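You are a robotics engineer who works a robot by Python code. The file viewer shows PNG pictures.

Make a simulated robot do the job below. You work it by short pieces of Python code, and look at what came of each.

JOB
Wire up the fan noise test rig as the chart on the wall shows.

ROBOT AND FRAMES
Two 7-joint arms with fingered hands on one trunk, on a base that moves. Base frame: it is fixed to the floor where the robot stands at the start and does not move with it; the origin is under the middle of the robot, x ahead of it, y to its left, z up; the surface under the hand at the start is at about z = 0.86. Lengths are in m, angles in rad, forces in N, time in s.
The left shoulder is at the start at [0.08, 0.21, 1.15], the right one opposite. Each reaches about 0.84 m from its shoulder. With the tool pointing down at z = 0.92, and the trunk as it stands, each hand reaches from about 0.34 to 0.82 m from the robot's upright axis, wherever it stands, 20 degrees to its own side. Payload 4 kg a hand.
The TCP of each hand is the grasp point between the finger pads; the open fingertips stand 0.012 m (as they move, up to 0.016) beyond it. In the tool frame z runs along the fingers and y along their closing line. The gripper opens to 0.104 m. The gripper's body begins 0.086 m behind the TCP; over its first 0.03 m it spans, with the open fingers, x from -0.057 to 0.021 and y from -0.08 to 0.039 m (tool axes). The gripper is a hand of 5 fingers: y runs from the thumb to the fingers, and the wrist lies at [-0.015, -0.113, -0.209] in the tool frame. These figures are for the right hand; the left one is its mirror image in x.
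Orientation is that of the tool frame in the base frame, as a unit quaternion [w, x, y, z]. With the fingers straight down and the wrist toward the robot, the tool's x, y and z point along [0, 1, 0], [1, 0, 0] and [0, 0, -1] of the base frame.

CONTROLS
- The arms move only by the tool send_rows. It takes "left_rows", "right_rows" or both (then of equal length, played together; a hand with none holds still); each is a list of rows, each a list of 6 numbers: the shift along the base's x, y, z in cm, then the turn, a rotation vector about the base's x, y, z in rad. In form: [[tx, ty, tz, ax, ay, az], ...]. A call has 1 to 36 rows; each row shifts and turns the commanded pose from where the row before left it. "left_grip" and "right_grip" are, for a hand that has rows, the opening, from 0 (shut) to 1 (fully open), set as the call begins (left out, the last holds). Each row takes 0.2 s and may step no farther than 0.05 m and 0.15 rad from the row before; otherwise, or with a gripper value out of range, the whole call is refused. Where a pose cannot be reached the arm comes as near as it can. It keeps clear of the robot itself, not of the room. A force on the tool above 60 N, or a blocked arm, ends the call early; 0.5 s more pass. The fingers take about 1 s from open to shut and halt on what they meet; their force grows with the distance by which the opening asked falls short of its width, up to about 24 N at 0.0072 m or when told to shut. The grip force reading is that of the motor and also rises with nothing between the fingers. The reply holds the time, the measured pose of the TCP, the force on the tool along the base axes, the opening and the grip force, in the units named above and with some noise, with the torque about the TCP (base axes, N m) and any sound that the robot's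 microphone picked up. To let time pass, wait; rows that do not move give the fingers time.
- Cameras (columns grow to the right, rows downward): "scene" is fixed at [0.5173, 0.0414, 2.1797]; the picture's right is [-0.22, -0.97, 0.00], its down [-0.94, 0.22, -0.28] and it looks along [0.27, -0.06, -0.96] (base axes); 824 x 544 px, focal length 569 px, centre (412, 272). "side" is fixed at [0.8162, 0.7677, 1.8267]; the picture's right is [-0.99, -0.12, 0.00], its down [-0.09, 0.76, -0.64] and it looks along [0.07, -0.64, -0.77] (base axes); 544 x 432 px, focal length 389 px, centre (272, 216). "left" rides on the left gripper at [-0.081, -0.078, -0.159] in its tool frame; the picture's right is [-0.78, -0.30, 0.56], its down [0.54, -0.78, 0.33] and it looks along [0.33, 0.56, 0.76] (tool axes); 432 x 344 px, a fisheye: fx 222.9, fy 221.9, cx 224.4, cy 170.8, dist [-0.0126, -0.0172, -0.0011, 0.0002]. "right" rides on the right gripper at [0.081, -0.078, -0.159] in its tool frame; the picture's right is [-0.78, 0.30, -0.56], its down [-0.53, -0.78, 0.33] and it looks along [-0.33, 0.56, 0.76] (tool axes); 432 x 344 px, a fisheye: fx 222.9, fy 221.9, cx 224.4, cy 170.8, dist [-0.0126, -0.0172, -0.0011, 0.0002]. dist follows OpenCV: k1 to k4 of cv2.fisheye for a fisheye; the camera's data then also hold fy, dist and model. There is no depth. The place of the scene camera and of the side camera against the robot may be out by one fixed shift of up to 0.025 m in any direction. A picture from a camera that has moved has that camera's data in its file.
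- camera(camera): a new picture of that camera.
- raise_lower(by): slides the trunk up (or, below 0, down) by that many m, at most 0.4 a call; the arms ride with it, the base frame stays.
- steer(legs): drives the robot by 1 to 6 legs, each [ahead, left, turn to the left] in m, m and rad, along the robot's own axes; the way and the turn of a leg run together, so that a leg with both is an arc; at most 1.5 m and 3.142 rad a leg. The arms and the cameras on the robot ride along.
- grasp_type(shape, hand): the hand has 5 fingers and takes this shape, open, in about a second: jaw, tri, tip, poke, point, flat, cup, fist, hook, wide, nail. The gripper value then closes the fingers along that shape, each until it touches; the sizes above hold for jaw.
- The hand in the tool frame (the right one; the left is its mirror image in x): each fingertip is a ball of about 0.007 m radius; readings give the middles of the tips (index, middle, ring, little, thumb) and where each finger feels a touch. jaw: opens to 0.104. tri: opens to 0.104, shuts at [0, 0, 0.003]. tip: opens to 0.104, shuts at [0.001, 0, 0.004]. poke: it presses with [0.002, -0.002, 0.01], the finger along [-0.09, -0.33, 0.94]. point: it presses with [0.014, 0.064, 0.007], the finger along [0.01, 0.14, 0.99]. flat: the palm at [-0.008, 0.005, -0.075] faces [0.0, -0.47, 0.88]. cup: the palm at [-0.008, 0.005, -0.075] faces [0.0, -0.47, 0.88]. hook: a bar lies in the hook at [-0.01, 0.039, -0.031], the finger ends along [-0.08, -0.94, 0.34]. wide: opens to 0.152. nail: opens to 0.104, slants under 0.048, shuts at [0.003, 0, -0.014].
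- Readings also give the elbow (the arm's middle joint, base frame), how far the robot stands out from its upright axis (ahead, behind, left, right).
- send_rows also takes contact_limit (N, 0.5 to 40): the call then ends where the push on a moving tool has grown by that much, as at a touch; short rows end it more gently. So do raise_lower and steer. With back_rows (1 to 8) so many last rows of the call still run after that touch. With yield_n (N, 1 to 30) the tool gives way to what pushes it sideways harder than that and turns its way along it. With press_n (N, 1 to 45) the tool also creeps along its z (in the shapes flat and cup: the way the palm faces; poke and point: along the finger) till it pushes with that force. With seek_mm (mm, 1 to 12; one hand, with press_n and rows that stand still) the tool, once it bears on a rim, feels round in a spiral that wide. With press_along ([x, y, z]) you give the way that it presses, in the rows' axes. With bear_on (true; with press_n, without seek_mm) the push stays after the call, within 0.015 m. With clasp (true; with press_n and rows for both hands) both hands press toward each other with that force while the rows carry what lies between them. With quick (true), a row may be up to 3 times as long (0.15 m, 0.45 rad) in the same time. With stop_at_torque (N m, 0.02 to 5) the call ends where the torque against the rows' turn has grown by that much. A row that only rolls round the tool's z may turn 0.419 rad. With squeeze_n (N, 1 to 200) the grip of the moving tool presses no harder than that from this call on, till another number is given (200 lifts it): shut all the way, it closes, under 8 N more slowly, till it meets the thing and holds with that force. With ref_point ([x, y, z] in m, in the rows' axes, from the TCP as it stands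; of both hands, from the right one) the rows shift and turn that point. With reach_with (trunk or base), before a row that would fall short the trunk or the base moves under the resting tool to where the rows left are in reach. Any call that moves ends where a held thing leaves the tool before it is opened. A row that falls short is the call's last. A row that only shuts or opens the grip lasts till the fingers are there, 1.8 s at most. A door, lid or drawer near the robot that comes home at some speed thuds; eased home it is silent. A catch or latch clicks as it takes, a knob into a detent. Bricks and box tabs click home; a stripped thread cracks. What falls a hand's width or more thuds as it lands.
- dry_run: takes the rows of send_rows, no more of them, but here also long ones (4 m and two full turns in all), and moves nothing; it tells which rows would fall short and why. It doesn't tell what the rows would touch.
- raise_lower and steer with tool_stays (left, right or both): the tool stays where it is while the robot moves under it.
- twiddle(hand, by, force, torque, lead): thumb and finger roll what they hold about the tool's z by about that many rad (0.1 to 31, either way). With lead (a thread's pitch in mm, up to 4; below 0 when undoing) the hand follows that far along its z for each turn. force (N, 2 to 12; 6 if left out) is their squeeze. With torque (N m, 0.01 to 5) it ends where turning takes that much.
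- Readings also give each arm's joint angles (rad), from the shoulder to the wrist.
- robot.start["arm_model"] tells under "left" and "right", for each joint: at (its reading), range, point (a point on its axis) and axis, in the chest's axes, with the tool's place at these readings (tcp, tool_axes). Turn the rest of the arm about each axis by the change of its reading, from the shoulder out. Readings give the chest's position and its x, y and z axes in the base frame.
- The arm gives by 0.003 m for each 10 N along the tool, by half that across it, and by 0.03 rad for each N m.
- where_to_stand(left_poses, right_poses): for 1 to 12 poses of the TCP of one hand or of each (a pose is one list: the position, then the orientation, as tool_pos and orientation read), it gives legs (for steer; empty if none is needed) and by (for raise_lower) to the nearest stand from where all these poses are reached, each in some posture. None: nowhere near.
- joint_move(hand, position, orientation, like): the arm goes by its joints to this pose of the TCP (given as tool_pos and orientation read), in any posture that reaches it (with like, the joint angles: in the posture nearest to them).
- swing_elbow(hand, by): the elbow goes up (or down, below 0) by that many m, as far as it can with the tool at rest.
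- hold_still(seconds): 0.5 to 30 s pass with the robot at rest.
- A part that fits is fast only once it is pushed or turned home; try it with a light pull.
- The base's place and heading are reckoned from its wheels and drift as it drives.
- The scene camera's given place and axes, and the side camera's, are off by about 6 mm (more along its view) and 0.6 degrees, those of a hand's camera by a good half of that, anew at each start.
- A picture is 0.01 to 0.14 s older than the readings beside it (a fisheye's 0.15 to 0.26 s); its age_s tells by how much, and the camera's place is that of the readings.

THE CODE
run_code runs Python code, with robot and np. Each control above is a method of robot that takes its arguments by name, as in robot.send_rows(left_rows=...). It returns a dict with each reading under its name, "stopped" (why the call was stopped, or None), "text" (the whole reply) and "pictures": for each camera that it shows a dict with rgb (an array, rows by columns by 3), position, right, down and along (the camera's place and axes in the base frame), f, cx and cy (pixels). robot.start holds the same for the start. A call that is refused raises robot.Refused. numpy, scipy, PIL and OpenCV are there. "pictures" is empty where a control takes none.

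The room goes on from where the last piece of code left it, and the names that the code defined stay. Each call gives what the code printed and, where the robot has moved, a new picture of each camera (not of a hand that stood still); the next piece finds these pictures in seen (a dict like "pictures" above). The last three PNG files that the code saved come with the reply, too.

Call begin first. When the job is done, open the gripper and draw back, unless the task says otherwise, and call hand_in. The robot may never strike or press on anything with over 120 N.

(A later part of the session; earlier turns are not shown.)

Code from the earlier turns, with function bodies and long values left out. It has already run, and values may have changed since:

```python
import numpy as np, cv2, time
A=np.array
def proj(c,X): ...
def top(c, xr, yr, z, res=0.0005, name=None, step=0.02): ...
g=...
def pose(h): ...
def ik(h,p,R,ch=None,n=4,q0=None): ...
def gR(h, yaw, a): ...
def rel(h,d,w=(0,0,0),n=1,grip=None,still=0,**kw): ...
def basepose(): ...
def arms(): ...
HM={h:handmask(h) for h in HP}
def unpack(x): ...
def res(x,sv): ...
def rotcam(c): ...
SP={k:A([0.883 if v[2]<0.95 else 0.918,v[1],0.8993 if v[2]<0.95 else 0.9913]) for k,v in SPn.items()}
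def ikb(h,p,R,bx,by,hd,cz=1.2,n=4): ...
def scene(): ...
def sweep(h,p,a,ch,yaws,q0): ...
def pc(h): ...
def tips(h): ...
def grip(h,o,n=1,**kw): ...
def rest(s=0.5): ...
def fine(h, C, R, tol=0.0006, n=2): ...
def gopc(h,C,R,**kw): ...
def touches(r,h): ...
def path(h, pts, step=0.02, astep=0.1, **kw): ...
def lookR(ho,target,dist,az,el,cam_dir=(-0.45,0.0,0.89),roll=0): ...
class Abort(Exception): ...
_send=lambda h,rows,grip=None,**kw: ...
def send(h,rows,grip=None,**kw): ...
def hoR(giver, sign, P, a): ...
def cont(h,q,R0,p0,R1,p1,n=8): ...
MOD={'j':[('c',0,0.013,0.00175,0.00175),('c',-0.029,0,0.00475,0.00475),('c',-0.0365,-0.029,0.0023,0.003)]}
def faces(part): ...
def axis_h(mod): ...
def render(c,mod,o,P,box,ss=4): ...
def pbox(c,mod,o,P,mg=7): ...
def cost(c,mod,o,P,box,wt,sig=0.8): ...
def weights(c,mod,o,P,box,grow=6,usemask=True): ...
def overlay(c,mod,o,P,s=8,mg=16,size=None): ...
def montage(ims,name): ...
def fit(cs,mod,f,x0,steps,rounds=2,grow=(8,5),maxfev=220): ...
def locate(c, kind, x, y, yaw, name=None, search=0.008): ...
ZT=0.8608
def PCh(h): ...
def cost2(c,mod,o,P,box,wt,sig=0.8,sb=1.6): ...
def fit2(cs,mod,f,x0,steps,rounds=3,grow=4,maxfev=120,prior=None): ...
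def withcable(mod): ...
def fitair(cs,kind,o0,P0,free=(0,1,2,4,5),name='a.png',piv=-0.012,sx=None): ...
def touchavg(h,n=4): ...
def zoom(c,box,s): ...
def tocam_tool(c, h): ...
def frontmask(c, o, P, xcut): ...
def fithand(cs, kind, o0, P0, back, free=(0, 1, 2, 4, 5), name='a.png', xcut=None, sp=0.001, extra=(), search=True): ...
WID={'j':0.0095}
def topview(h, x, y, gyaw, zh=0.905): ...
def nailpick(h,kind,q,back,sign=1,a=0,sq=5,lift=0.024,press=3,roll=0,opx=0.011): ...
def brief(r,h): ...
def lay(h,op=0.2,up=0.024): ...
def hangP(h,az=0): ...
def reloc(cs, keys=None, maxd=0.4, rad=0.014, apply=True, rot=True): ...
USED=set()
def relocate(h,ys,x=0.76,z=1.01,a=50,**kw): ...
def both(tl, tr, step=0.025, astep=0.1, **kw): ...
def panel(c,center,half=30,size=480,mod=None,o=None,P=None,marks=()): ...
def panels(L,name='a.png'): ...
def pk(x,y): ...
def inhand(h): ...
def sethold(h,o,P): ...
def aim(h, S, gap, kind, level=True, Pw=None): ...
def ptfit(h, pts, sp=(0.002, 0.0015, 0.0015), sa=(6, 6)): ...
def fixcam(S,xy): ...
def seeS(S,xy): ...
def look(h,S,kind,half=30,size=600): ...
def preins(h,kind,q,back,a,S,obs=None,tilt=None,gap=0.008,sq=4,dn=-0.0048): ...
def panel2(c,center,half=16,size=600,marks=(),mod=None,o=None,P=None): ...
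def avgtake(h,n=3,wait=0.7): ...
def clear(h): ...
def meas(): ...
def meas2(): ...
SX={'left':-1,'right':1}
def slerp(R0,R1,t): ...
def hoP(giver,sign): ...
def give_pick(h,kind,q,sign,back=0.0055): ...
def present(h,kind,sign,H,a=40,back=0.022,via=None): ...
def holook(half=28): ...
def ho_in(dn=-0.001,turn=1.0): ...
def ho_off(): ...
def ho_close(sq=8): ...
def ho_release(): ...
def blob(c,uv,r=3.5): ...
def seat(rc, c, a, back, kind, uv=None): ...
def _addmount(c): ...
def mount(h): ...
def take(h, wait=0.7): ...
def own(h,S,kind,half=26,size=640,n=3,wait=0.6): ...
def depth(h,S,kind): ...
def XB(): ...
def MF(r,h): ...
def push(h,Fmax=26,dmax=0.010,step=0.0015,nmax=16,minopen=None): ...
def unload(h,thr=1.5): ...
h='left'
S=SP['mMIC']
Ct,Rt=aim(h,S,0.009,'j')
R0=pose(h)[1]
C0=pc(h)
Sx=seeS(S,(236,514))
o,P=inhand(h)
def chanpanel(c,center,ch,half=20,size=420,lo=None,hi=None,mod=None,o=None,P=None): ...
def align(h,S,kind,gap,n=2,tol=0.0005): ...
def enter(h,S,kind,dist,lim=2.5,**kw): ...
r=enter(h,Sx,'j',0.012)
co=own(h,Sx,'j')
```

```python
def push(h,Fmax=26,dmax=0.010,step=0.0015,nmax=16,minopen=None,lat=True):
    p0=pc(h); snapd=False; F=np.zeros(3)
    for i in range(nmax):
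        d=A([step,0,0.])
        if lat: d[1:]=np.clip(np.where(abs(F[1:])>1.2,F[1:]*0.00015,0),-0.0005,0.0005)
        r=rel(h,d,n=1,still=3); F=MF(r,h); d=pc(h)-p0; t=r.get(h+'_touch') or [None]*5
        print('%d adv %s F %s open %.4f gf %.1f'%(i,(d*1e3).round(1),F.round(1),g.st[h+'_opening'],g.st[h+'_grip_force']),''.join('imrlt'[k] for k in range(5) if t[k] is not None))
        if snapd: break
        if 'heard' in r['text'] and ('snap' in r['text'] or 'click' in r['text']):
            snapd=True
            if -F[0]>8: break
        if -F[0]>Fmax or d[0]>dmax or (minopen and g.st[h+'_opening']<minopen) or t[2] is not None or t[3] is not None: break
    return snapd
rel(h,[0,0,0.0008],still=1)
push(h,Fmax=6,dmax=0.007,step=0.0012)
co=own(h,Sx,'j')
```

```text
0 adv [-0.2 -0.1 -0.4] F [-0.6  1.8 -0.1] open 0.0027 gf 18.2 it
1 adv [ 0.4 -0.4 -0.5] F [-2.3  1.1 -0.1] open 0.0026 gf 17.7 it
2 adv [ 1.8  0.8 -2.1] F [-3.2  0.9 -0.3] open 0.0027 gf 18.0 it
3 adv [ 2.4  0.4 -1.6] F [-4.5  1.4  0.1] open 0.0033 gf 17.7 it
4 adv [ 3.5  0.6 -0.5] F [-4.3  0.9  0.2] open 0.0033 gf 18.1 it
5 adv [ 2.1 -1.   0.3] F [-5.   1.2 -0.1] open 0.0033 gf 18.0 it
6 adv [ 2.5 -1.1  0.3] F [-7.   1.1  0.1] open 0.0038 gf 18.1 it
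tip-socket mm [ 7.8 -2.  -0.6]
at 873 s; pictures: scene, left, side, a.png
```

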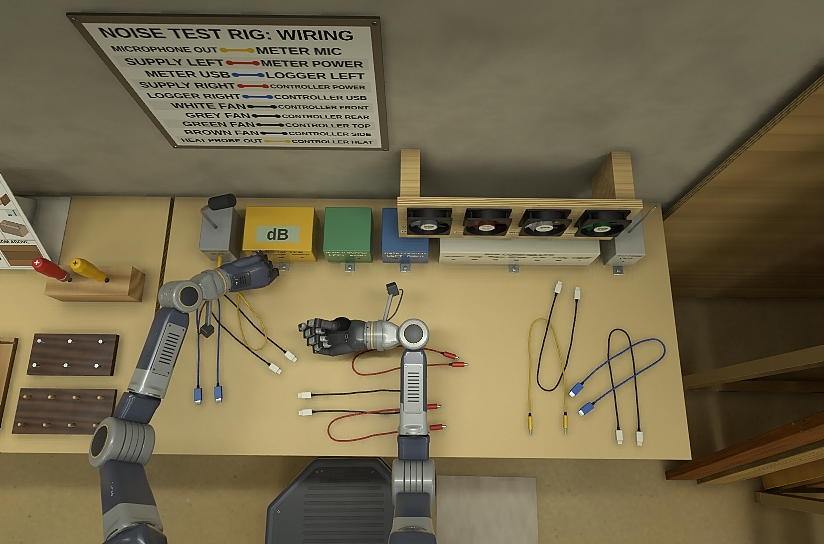

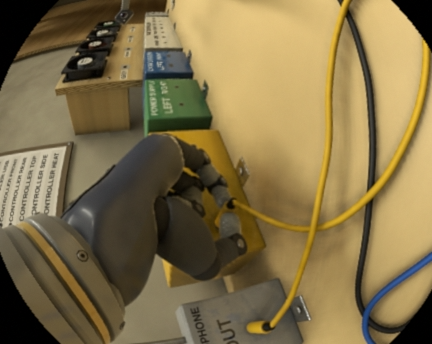

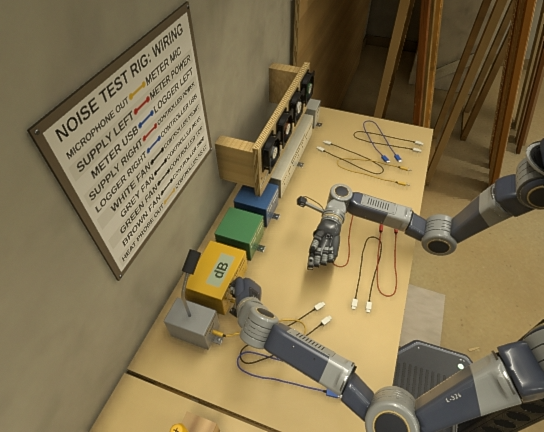

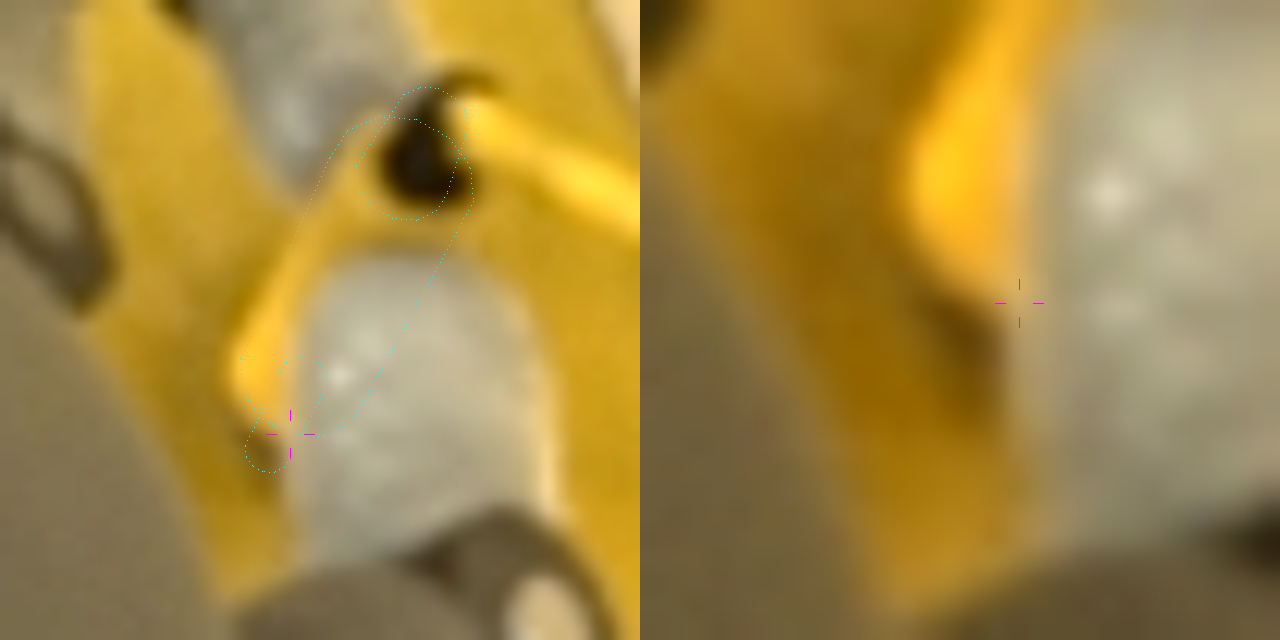

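```python
grip(h,0,1,squeeze_n=24)
ok=push(h,Fmax=20,dmax=0.008,step=0.0015,nmax=10,minopen=0.0008)
print(ok); brief(g.st,h)
co=own(h,Sx,'j')
```

```text
0 adv [ 0.5 -0.1  0. ] F [-10.9   0.8   0. ] open 0.0030 gf 24.3 it
1 adv [ 2.3  1.1 -1.1] F [-13.3   0.3  -0. ] open 0.0034 gf 23.7 it
2 adv [ 4.   1.3 -0.1] F [-15.2   1.8  -0.4] open 0.0036 gf 23.8 it
3 adv [ 4.5  1.7 -1.3] F [-16.6   2.1  -0.1] open 0.0039 gf 23.7 it
4 adv [ 5.8  2.  -0.8] F [-15.4   1.1  -0.2] open 0.0036 gf 24.0 ilt
False
  tipz 0.8989 0.9002 open 0.0036 gf 24.0 F [-16.3   1.5  -0.8] touch i[ -2.    2.2 -11.5] l[ 46.5  10.9 -38.9] t[ -2.2  -6.7 -12.9]
tip-socket mm [13.1 -0.4 -1.9]
at 878 s; pictures: scene, left, side, a.png
```

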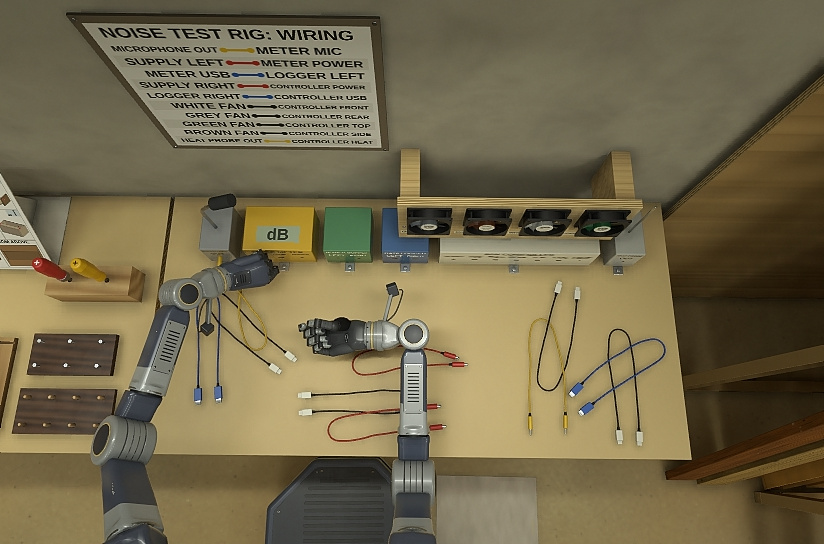

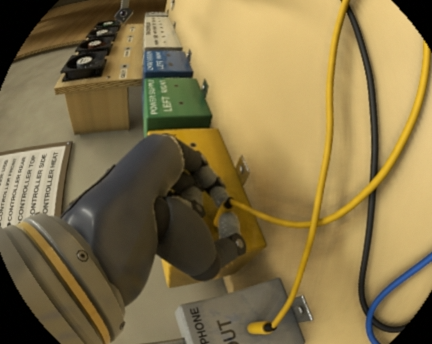

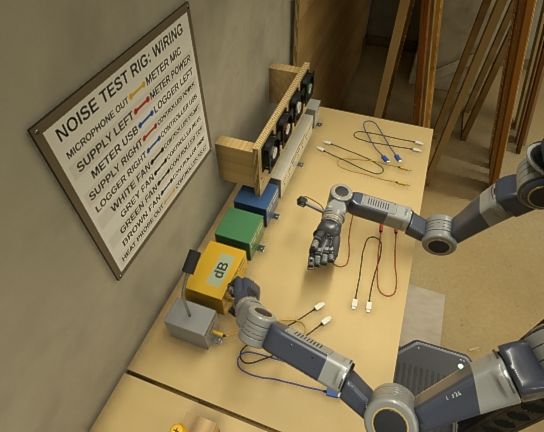

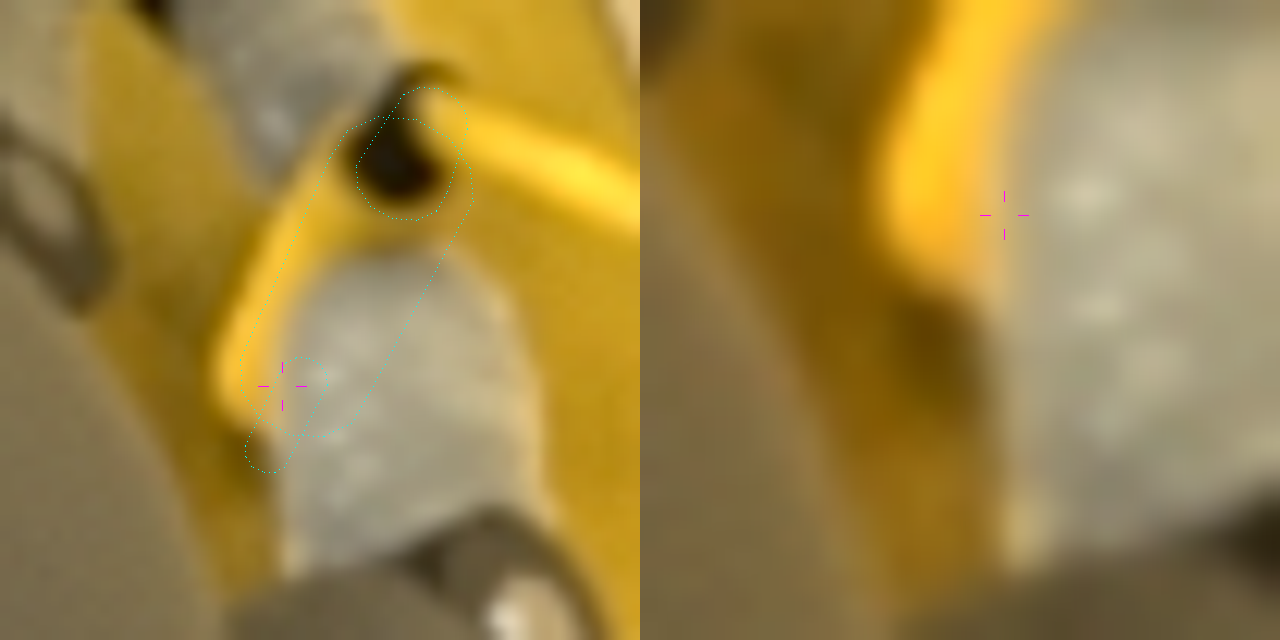

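```python
def regrip(h,S,kind,gap,a=55,sq=8,dz=0.001,close=True):
    rear=-MOD[kind][1][1]; R=gR(h,0,a); C=S+A([-(gap+rear+0.0085),0.0015*SX[h],dz])
    gopc(h,C,R,step=0.005,astep=0.06); fine(h,C,R,n=2,tol=0.0008)
    if close: r=grip(h,0,5,squeeze_n=sq); brief(r,h)
    c=take(h); o=S-[gap,0,0]; panels([panel(c,o-[0.02,0,0],26,560,MOD[kind],o,np.eye(3),[S])]); return c
unload(h); r=grip(h,(WID['j']+0.012)/0.104,3); brief(r,h)
c=regrip(h,Sx,'j',0.0035)
```

```text
tipz 0.8991 0.9007 open 0.0227 gf 0.0 F [-0.8  0.3  0.9] touch l[ 46.6  16.4 -37.9]
  tipz 0.8976 0.8994 open 0.0000 gf 6.7 F [-1.8  1.3  0.2] touch i[ 1.1  1.  -8.7] t[  0.6  -3.7 -11.9]
at 889 s; pictures: scene, left, side, a.png
```

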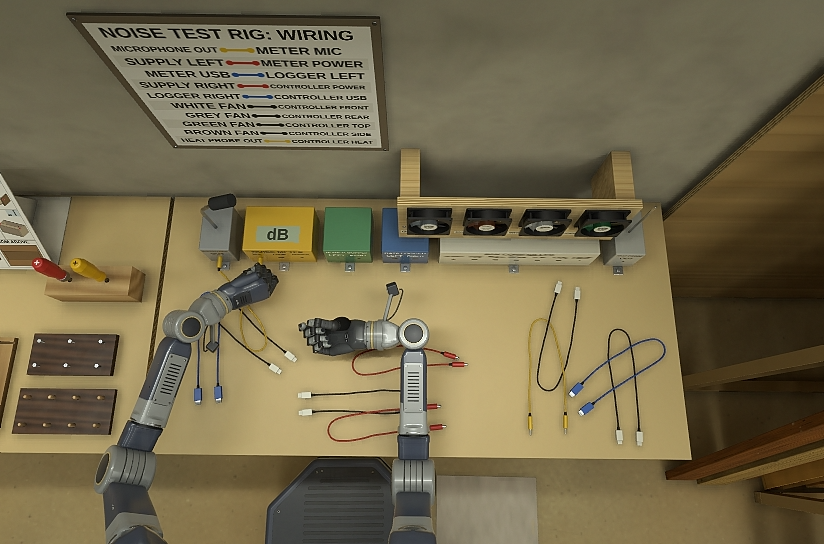

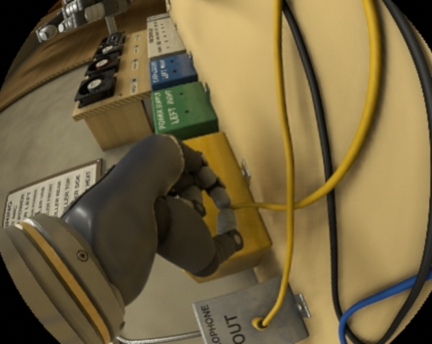

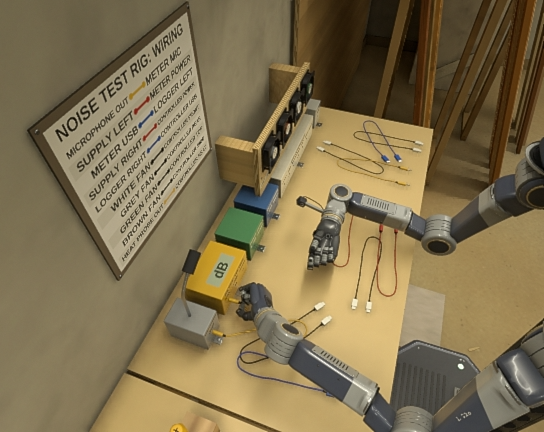

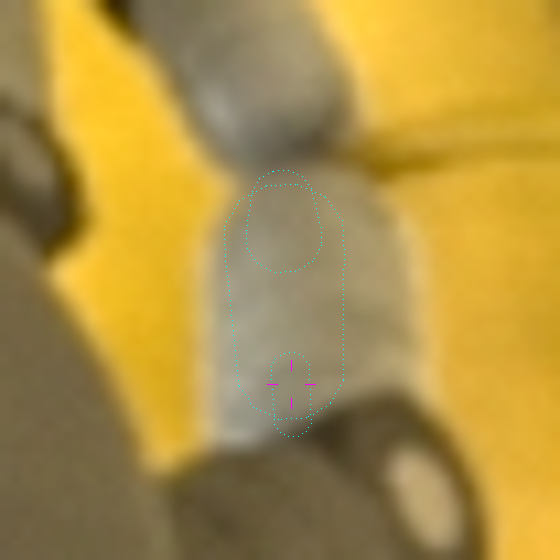

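```python
print(pc(h)-Sx)
ok=push(h,Fmax=25,dmax=0.011,step=0.0015,nmax=16); print(ok,pc(h)-Sx)
```

```text
[-0.0412 -0.0015  0.0009]
0 adv [ 1.1 -0.2 -0.1] F [-3.   1.6  0. ] open 0.0000 gf 7.3 it
1 adv [ 1.4 -0.2 -0.3] F [-5.4  1.4  0.2] open 0.0000 gf 7.8 it
2 adv [ 2.1 -0.2 -0.1] F [-7.7  2.3 -0. ] open 0.0000 gf 8.3 it
3 adv [ 2.5  0.7 -0.8] F [-9.4  1.9 -0.1] open 0.0005 gf 7.4 it
4 adv [3.2 0.8 0. ] F [-11.6   2.1  -0.5] open 0.0006 gf 8.4 it
5 adv [ 4.5 -0.2 -1.9] F [-10.9   2.1   0. ] open 0.0008 gf 7.7 it
['heard: snap']
6 adv [ 5.7 -0.  -2. ] F [-10.6   1.4  -0. ] open 0.0008 gf 8.1 it
True [-0.0356 -0.0015 -0.0011]
at 896 s; pictures: scene, left, side
```

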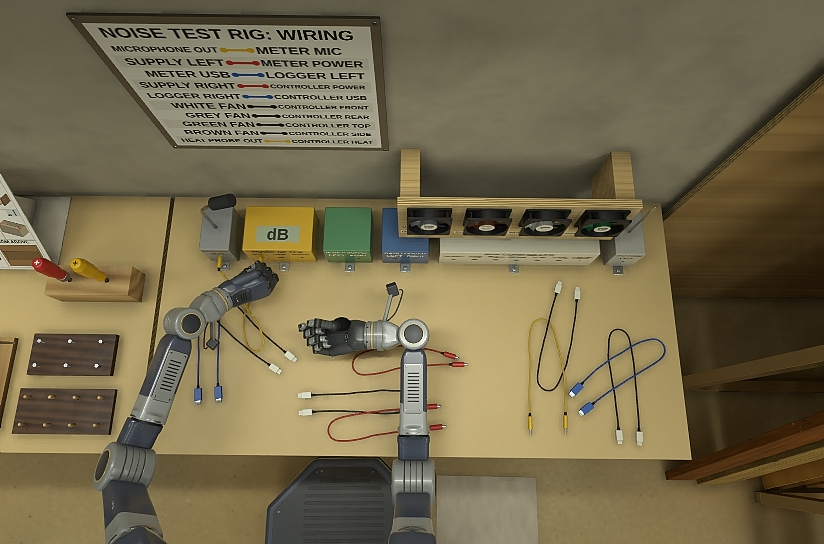

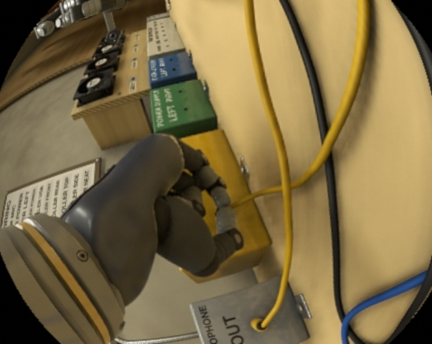

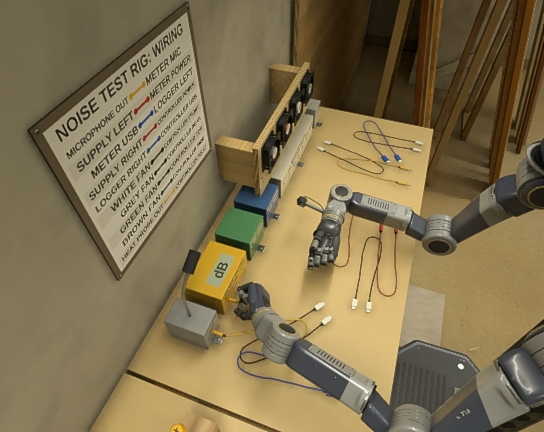

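```python
def finish(h,kind,key,extra=2):
    if extra: push(h,Fmax=14,dmax=0.003,nmax=extra)
    unload(h); grip(h,(WID[kind]+0.012)/0.104,3); R=pose(h)[1]
    rel(h,[-0.012,0,0.022],n=3); rel(h,[-0.04,0,0.05],n=3); USED.add(key)
finish('left','j','mMIC')
R0=pose('right')[1]; R1=gR('right',-60,10)
path('right',[((0.66,0.24,1.06),slerp(R0,R1,0.35)),((0.55,-0.12,1.1),R1)],step=0.03,astep=0.12)
path('left',[((0.76,0.58,1.05),gR('left',30,25)),((0.76,0.60,1.06),gR('left',130,0)),((0.86,0.60,1.01),gR('left',138,0))],step=0.03,astep=0.12)
c=avgtake('left'); top(c,(0.82,0.91),(0.42,0.64),0.8993,0.0002,'a.png',0.01)
```

```text
0 adv [ 1.  -0.3  1.3] F [-13.4   1.9   0.3] open 0.0010 gf 7.8 it
1 adv [2.5 0.3 0. ] F [-13.7   1.6  -0.3] open 0.0015 gf 7.8 it
at 917 s; pictures: scene, right, left, side, a.png
```

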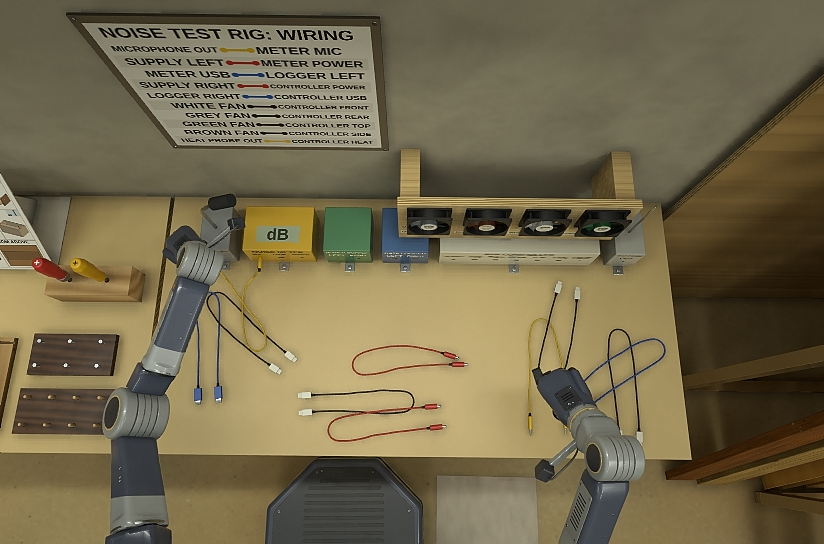

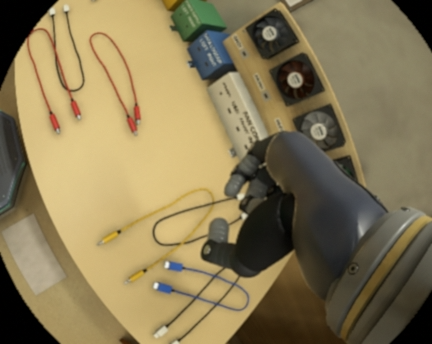

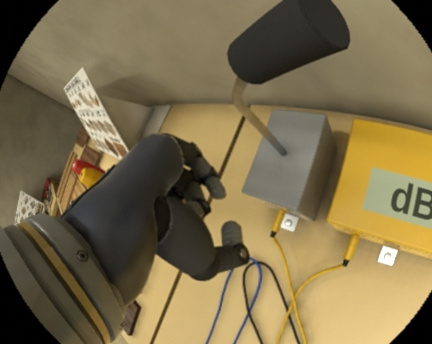

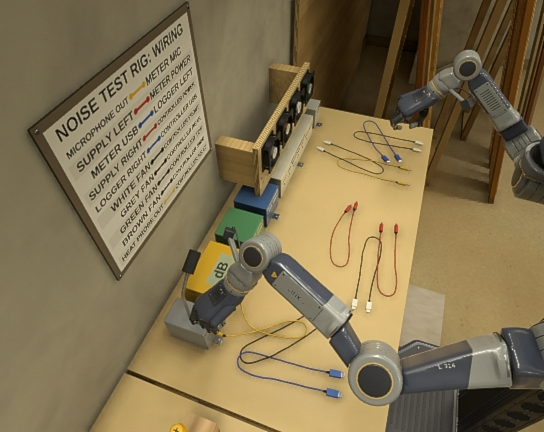

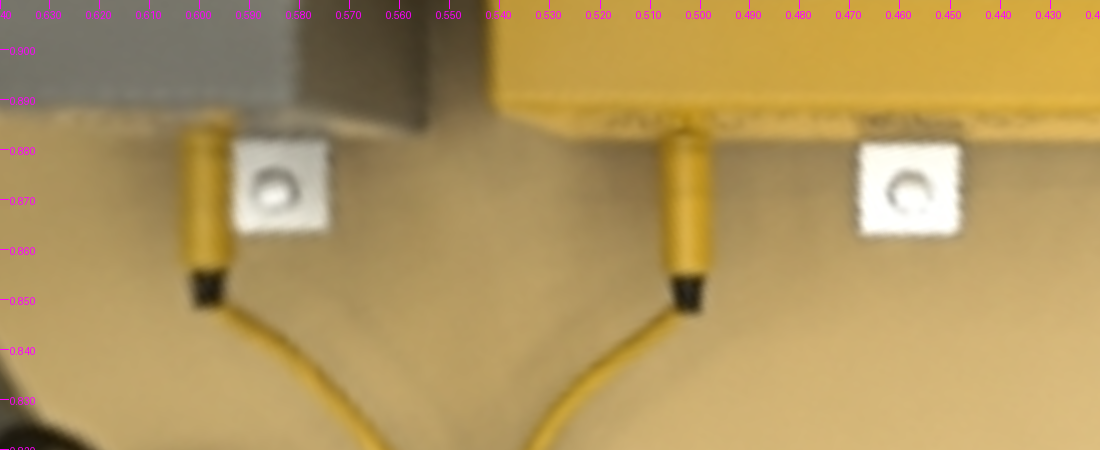

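```python
path('left',[((0.76,0.58,1.05),gR('left',130,0)),((0.68,0.35,1.02),gR('left',80,0))],step=0.03,astep=0.12)
print(ik('left',A([0.65,0.03,0.87]),gR('left',80,0)))
c=topview('left',0.65,0.04,80); c=avgtake('left',wait=0); c['occ']=HM['left']
top(c,(0.61,0.69),(-0.01,0.10),ZT+0.0055,0.0001,'a.png',0.01); arms()
```

```text
(np.float64(0.31203150687854103), array([-1.0764,  1.1796,  0.2299,  0.3469, -0.7306, -1.0876,  0.9578]))
left tcp [0.691 0.095 0.887] elbow [0.471 0.411 1.097] q [-0.641, 1.21, -1.058, 0.602, 0.391, -1.197, 1.082]
right tcp [ 0.554 -0.123  1.087] elbow [ 0.216 -0.138  1.1  ] q [1.618, 1.237, -0.878, 1.682, 1.508, -1.649, -0.648]
chest [0.1617 0.3478 1.2118] base [0.1611 0.3487 0.6875]
at 924 s; pictures: scene, left, side, a.png
```

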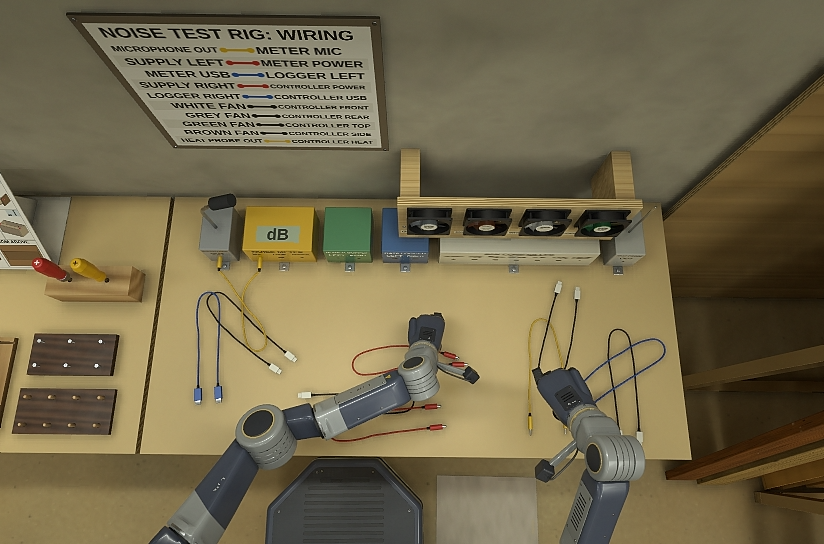

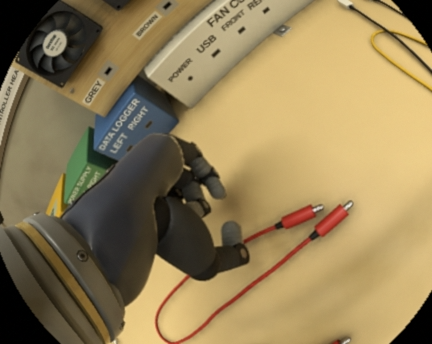

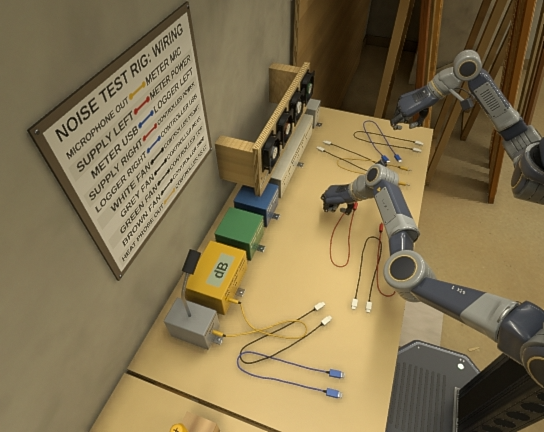

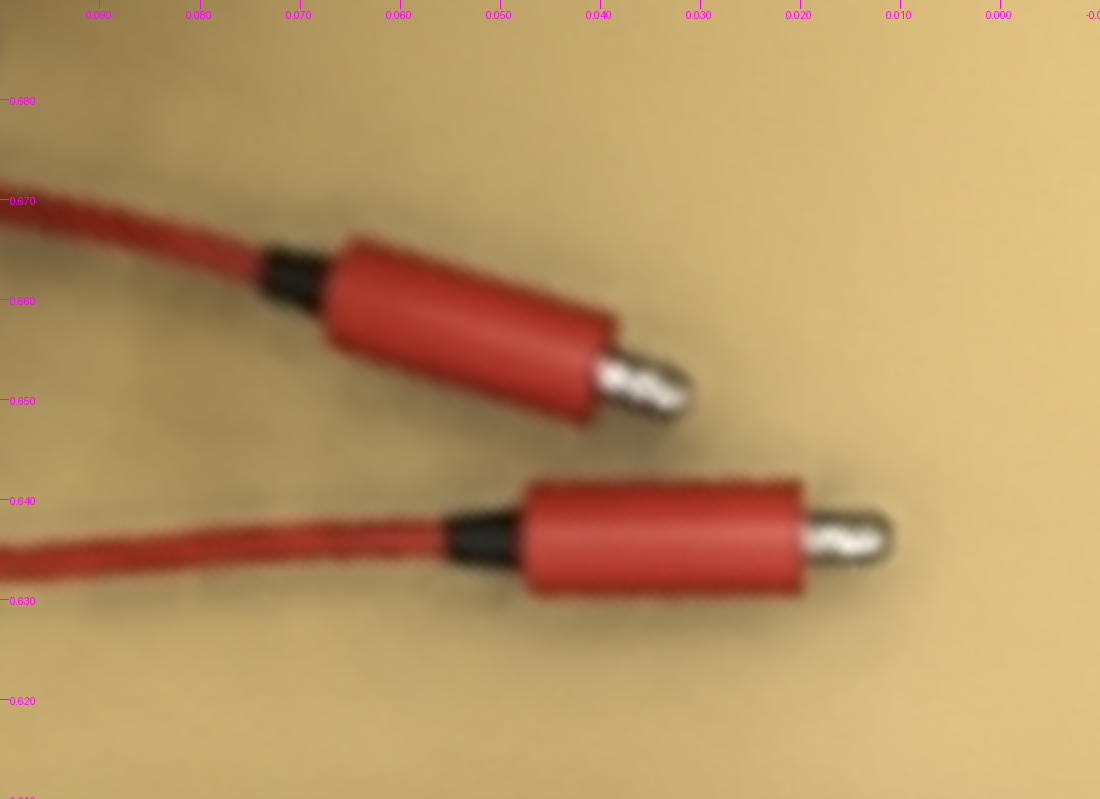

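```python
MOD['p']=[('c',0,0.009,0.00275,0.00275),('c',-0.0275,0,0.0055,0.0055),('c',-0.035,-0.0275,0.0023,0.003)]; WID['p']=0.011
qA=locate(c,'p',0.636,0.0198,-90,search=0); qB=locate(c,'p',0.6535,0.0398,-105,search=0)
nailpick('left','p',qB+[0.001,0,0],0.021,sign=1,lift=0.008,opx=0.009)
z=pc('left')[2]; C=pc('left'); path('left',[(C+[0.045,0.02,0],gR('left',80,0))],step=0.012)
lay('left',op=0.21)
c=topview('left',0.645,0.035,85); qA=locate(c,'p',*qA,'b.png',search=0.004)
top(c,(0.58,0.74),(-0.02,0.16),ZT+0.0055,0.0003,'a.png',0.02)
```

```text
plug front [0.6359 0.0201] yaw -90.4 cost 303
plug front [0.6526 0.0399] yaw -107.4 cost 298
  tipz 0.8688 0.8703 open 0.0203 gf 0.0 F [-0.7  0.3  2.2] touch -
  tipz 0.8682 0.8693 open 0.0068 gf 5.0 F [0.5 0.8 3.1] touch i[ -3.6   3.7 -13.2] t[ -1.4  -7.1 -13.4]
  tipz 0.8751 0.8762 open 0.0067 gf 5.4 F [ 0.6 -0.1  0.7] touch i[ -4.4   3.5 -12. ] t[ -1.9  -7.5 -12.7]
lay at [0.7042 0.0795 0.8683] True
plug front [0.6307 0.0189] yaw -102.2 cost 245
at 943 s; pictures: scene, left, side, b.png, a.png
```

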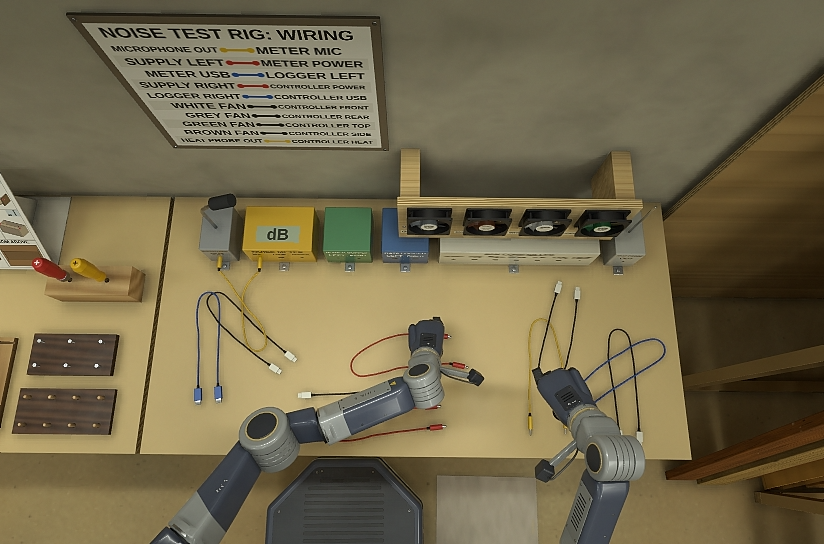

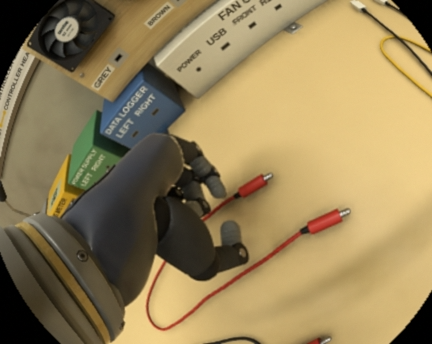

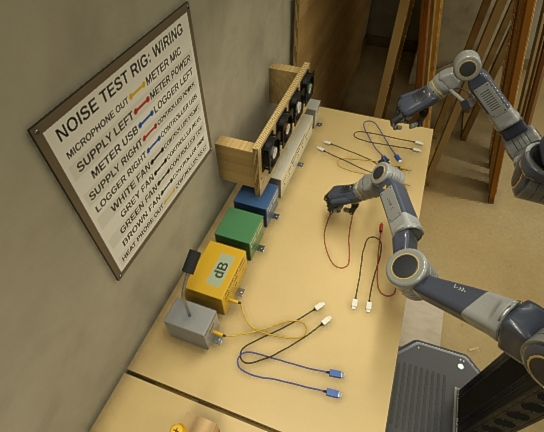

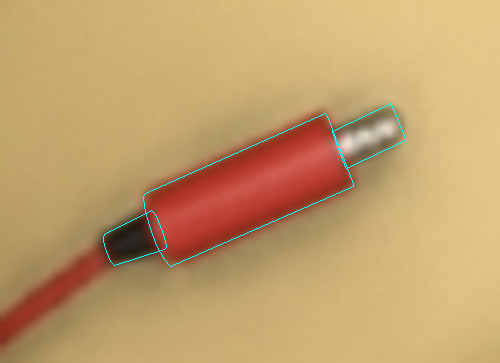

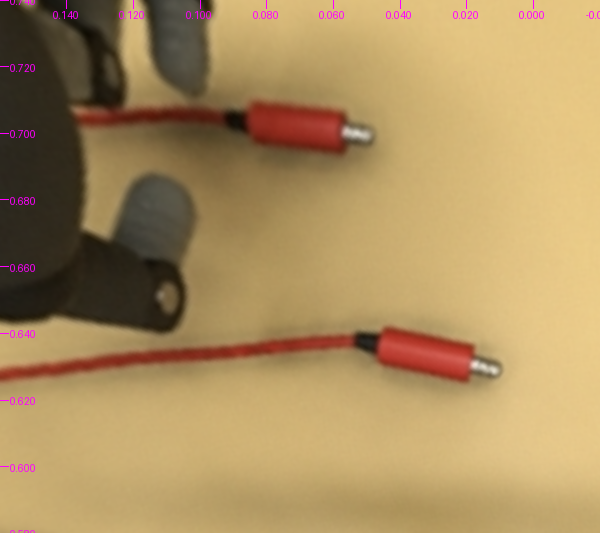

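```python
gopc('right',(0.52,-0.18,1.12),gR('right',-40,20))
b=basepose(); H=(b[0]+0.53,b[1]-0.04,1.03)
give_pick('left','p',qA,+1,back=0.005)
present('left','p',+1,H,back=0.0215)
```

```text
tipz 0.8678 0.8678 open 0.0217 gf 0.1 F [ 1.4 -0.3  3.1] touch i[-5.6 15.7 -6.5]
  tipz 0.8675 0.8679 open 0.0079 gf 5.7 F [0.1 0.3 2.8] touch i[ -5.6   8.5 -10.7] t[ -1.6  -6.7 -14.2]
  tipz 0.8893 0.8897 open 0.0078 gf 4.9 F [ 0.4 -0.1 -0.5] touch i[ -4.1   4.9 -13.6] t[ -1.6  -7.  -14.5]
low elbow [0.3792 0.5536 0.9494]
low elbow [0.3037 0.0151 0.9473]
low elbow [0.2884 0.049  0.9294]
left tcp [0.687 0.298 1.039] elbow [0.377 0.553 0.951] q [-0.058, 0.56, -0.019, 1.159, 1.534, -1.52, 1.719]
right tcp [0.686 0.284 1.049] elbow [0.288 0.049 0.929] q [0.935, 0.377, -0.927, 1.717, 1.794, -0.935, -1.604]
chest [0.1615 0.3486 1.2148] base [0.1611 0.3487 0.6875]
at 969 s; pictures: scene, right, left, side, a.png
```

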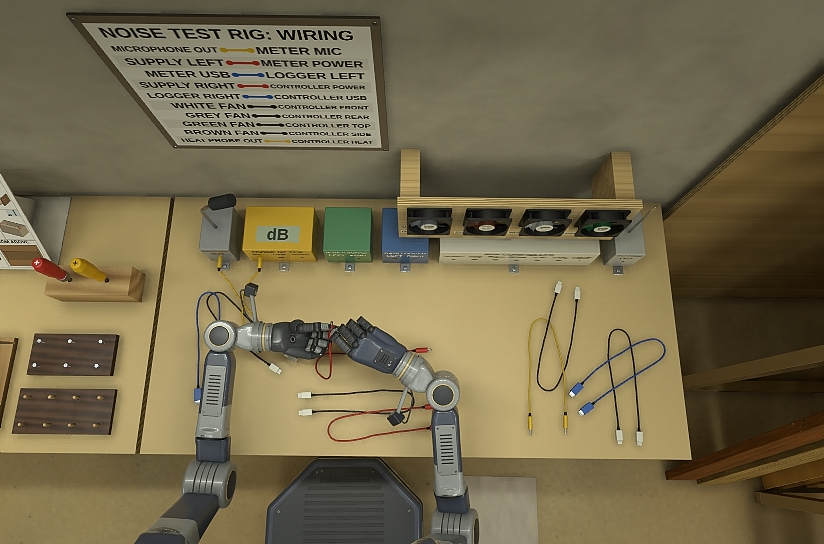

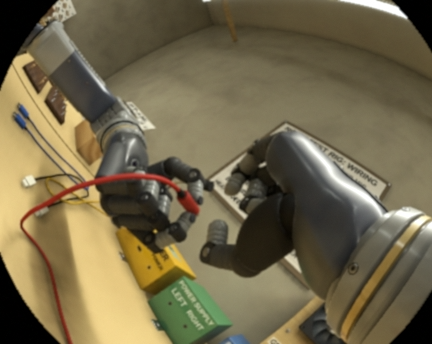

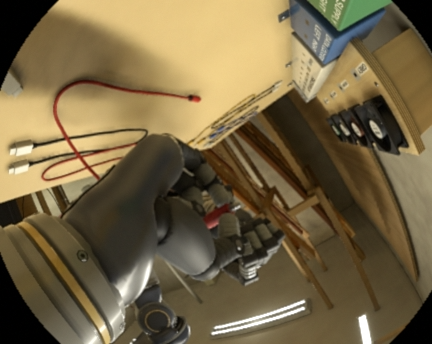

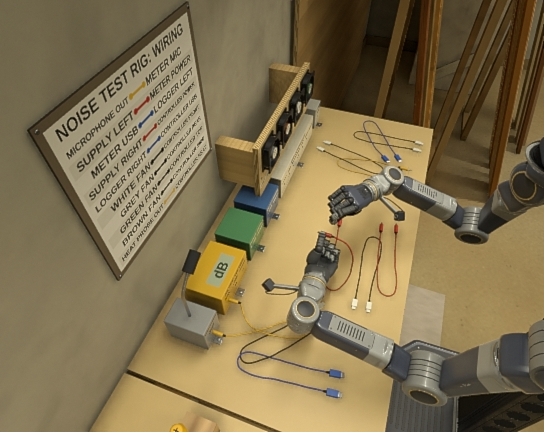

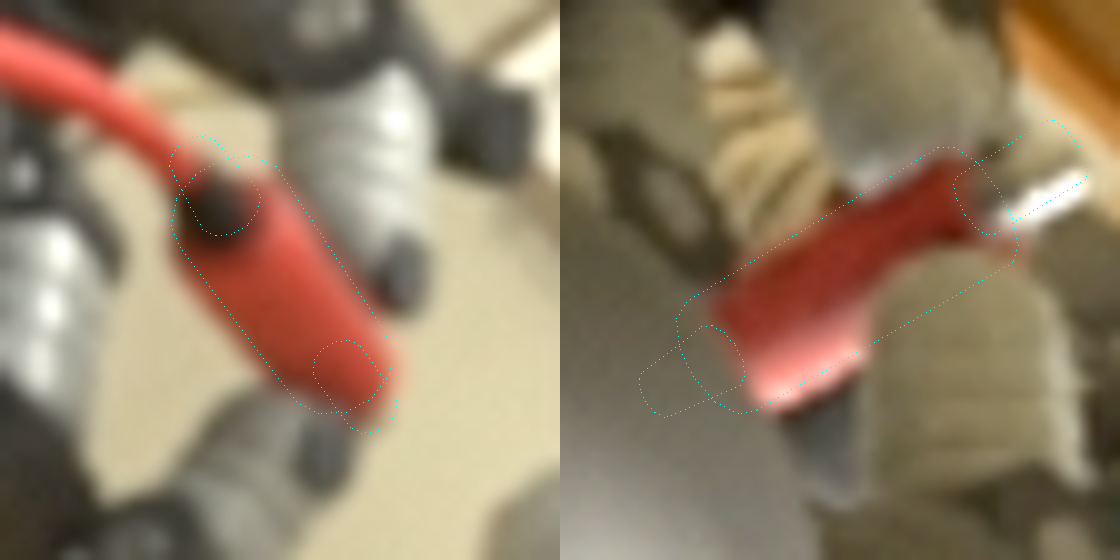

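```python
ptfit('left',[(-0.0285,(213,215)),(0,(345,365)),(0.009,(1075,158)),(0,(985,205)),(-0.02,(785,328))])
ho_in()
print(seat('right',g.ho['cams'][0],40,0.0215,'p'),ho_off())
```

```text
pt fit shift [0.2 0.2 0.3] pitch,yaw [-2.4  1.6] res px [ 0.4 -0.9  0.1 -0.1  0.1 -0.  -0.3  0.4  0.1 -1.5]
low elbow [0.2767 0.0701 0.9224]
low elbow [0.2746 0.0729 0.9232]
(array([-2.4,  0.7]), array([223.7, 204.2])) [ 1.1 -0.1  1.7]
at 979 s; pictures: scene, right, side, a.png
```

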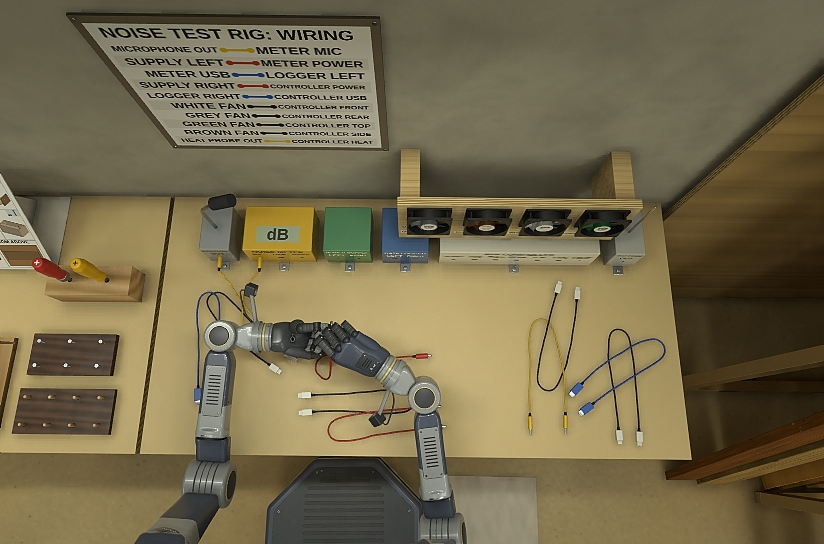

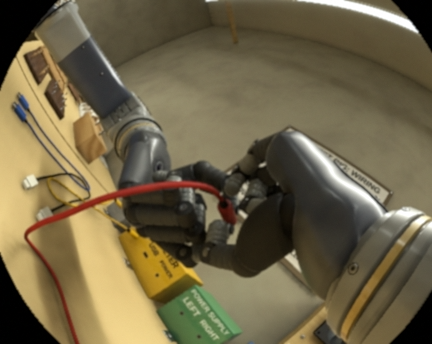

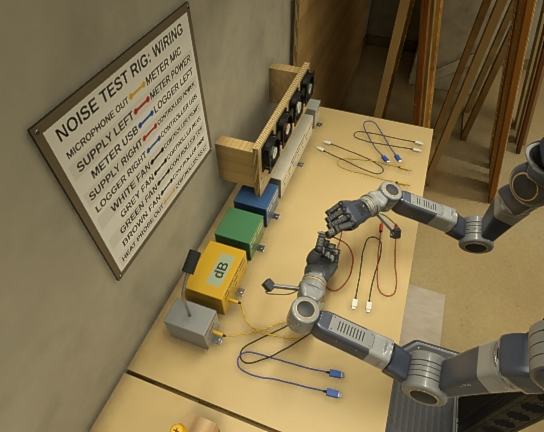

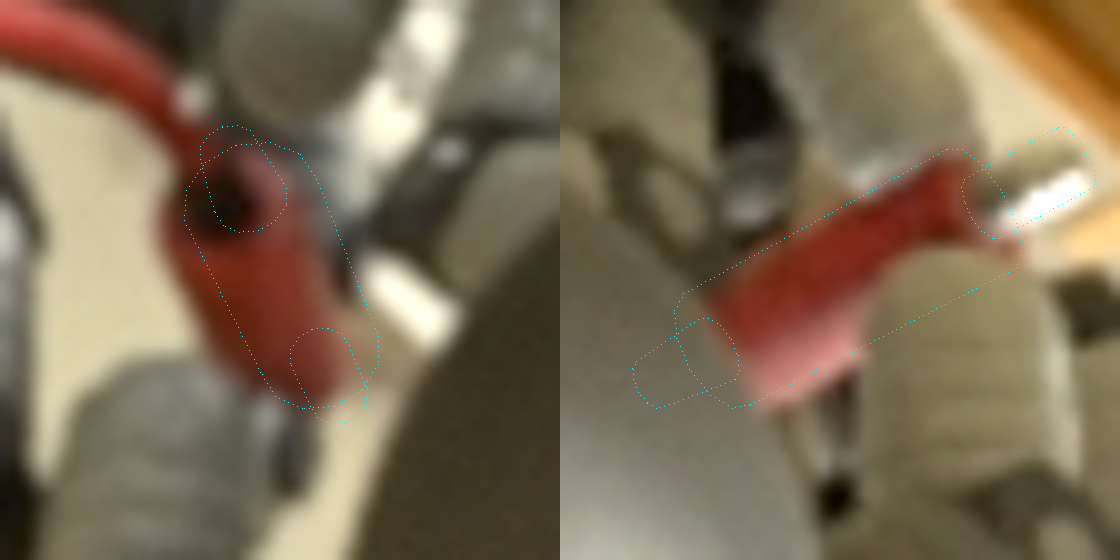

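```python
def ho_adj(target=-1.5,tol=0.8,n=3):
    h,rc,kind=g.ho['h'],g.ho['rc'],g.ho['kind']
    for i in range(n):
        s,uv=seat(rc,g.ho['cams'][0],g.ho['a'],g.ho['back'],kind); P=inhand(h)[1]; print('seat',s,uv)
        em=s[0]+2.0*SX[rc]; en=s[1]-target
        if abs(en)<tol and abs(em)<1.5: return True
        if abs(en)>5 or abs(em)>5: return False
        rel(rc,(en*P[:,2]+em*P[:,1]*(abs(em)>1))/1e3,n=1); holook()
    s,uv=seat(rc,g.ho['cams'][0],g.ho['a'],g.ho['back'],kind); print('seat',s,uv); return abs(s[1]-target)<1.2
def carry(h,S,kind,gap=0.009):
    Ct,Rt=aim(h,S,gap,kind); R0=pose(h)[1]; C0=pc(h)
    mid=Ct+[-0.05,0,0.05]
    path(h,[(C0+[0.02,-0.02*SX[h],0.0],slerp(R0,Rt,0.2)),(mid,slerp(R0,Rt,0.9)),(Ct+[-0.015,0,0.003],Rt),(Ct,Rt)],step=0.018,astep=0.1)
    co=own(h,S,kind); brief(g.st,h); return co
ok=ho_adj(); print(ok)
if ok:
    ho_close(8); ho_release()
    gopc('left',pc('left')+[-0.06,0.22,0.06],pose('left')[1],step=0.04)
    h='right'; S=SP['mPOW']; co=carry(h,S,'p')
```

```text
seat [-2.4  0.7] [223.7 204.2]
seat [-2.7 -1.3] [221.2 204.2]
True
  tipz 1.0417 1.0243 open 0.0063 gf 7.6 F [-1.1 -0.3  0. ] touch i[  0.6   4.1 -10.2] t[  2.   -7.9 -12.2]
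  tipz 1.0228 1.0407 open 0.0066 gf 8.6 F [ 1.1  0.1 -0.5] touch i[ -3.    4.2 -13.7] t[ -2.2  -7.2 -13.6]
  tipz 1.0412 1.0242 open 0.0066 gf 8.3 F [-0.1  0.1  0. ] touch i[  2.7   3.3 -11.7] t[  3.7  -7.7 -14.5]
low elbow [0.3616 0.6681 0.9622]
tip-socket mm [-10.2   0.4  -0.7]
  tipz 0.8990 0.9015 open 0.0069 gf 7.8 F [-0.   0.1  0.4] touch i[  4.3   4.1 -12.1] t[  3.6  -7.9 -13.9]
at 994 s; pictures: scene, right, left, side, a.png
```

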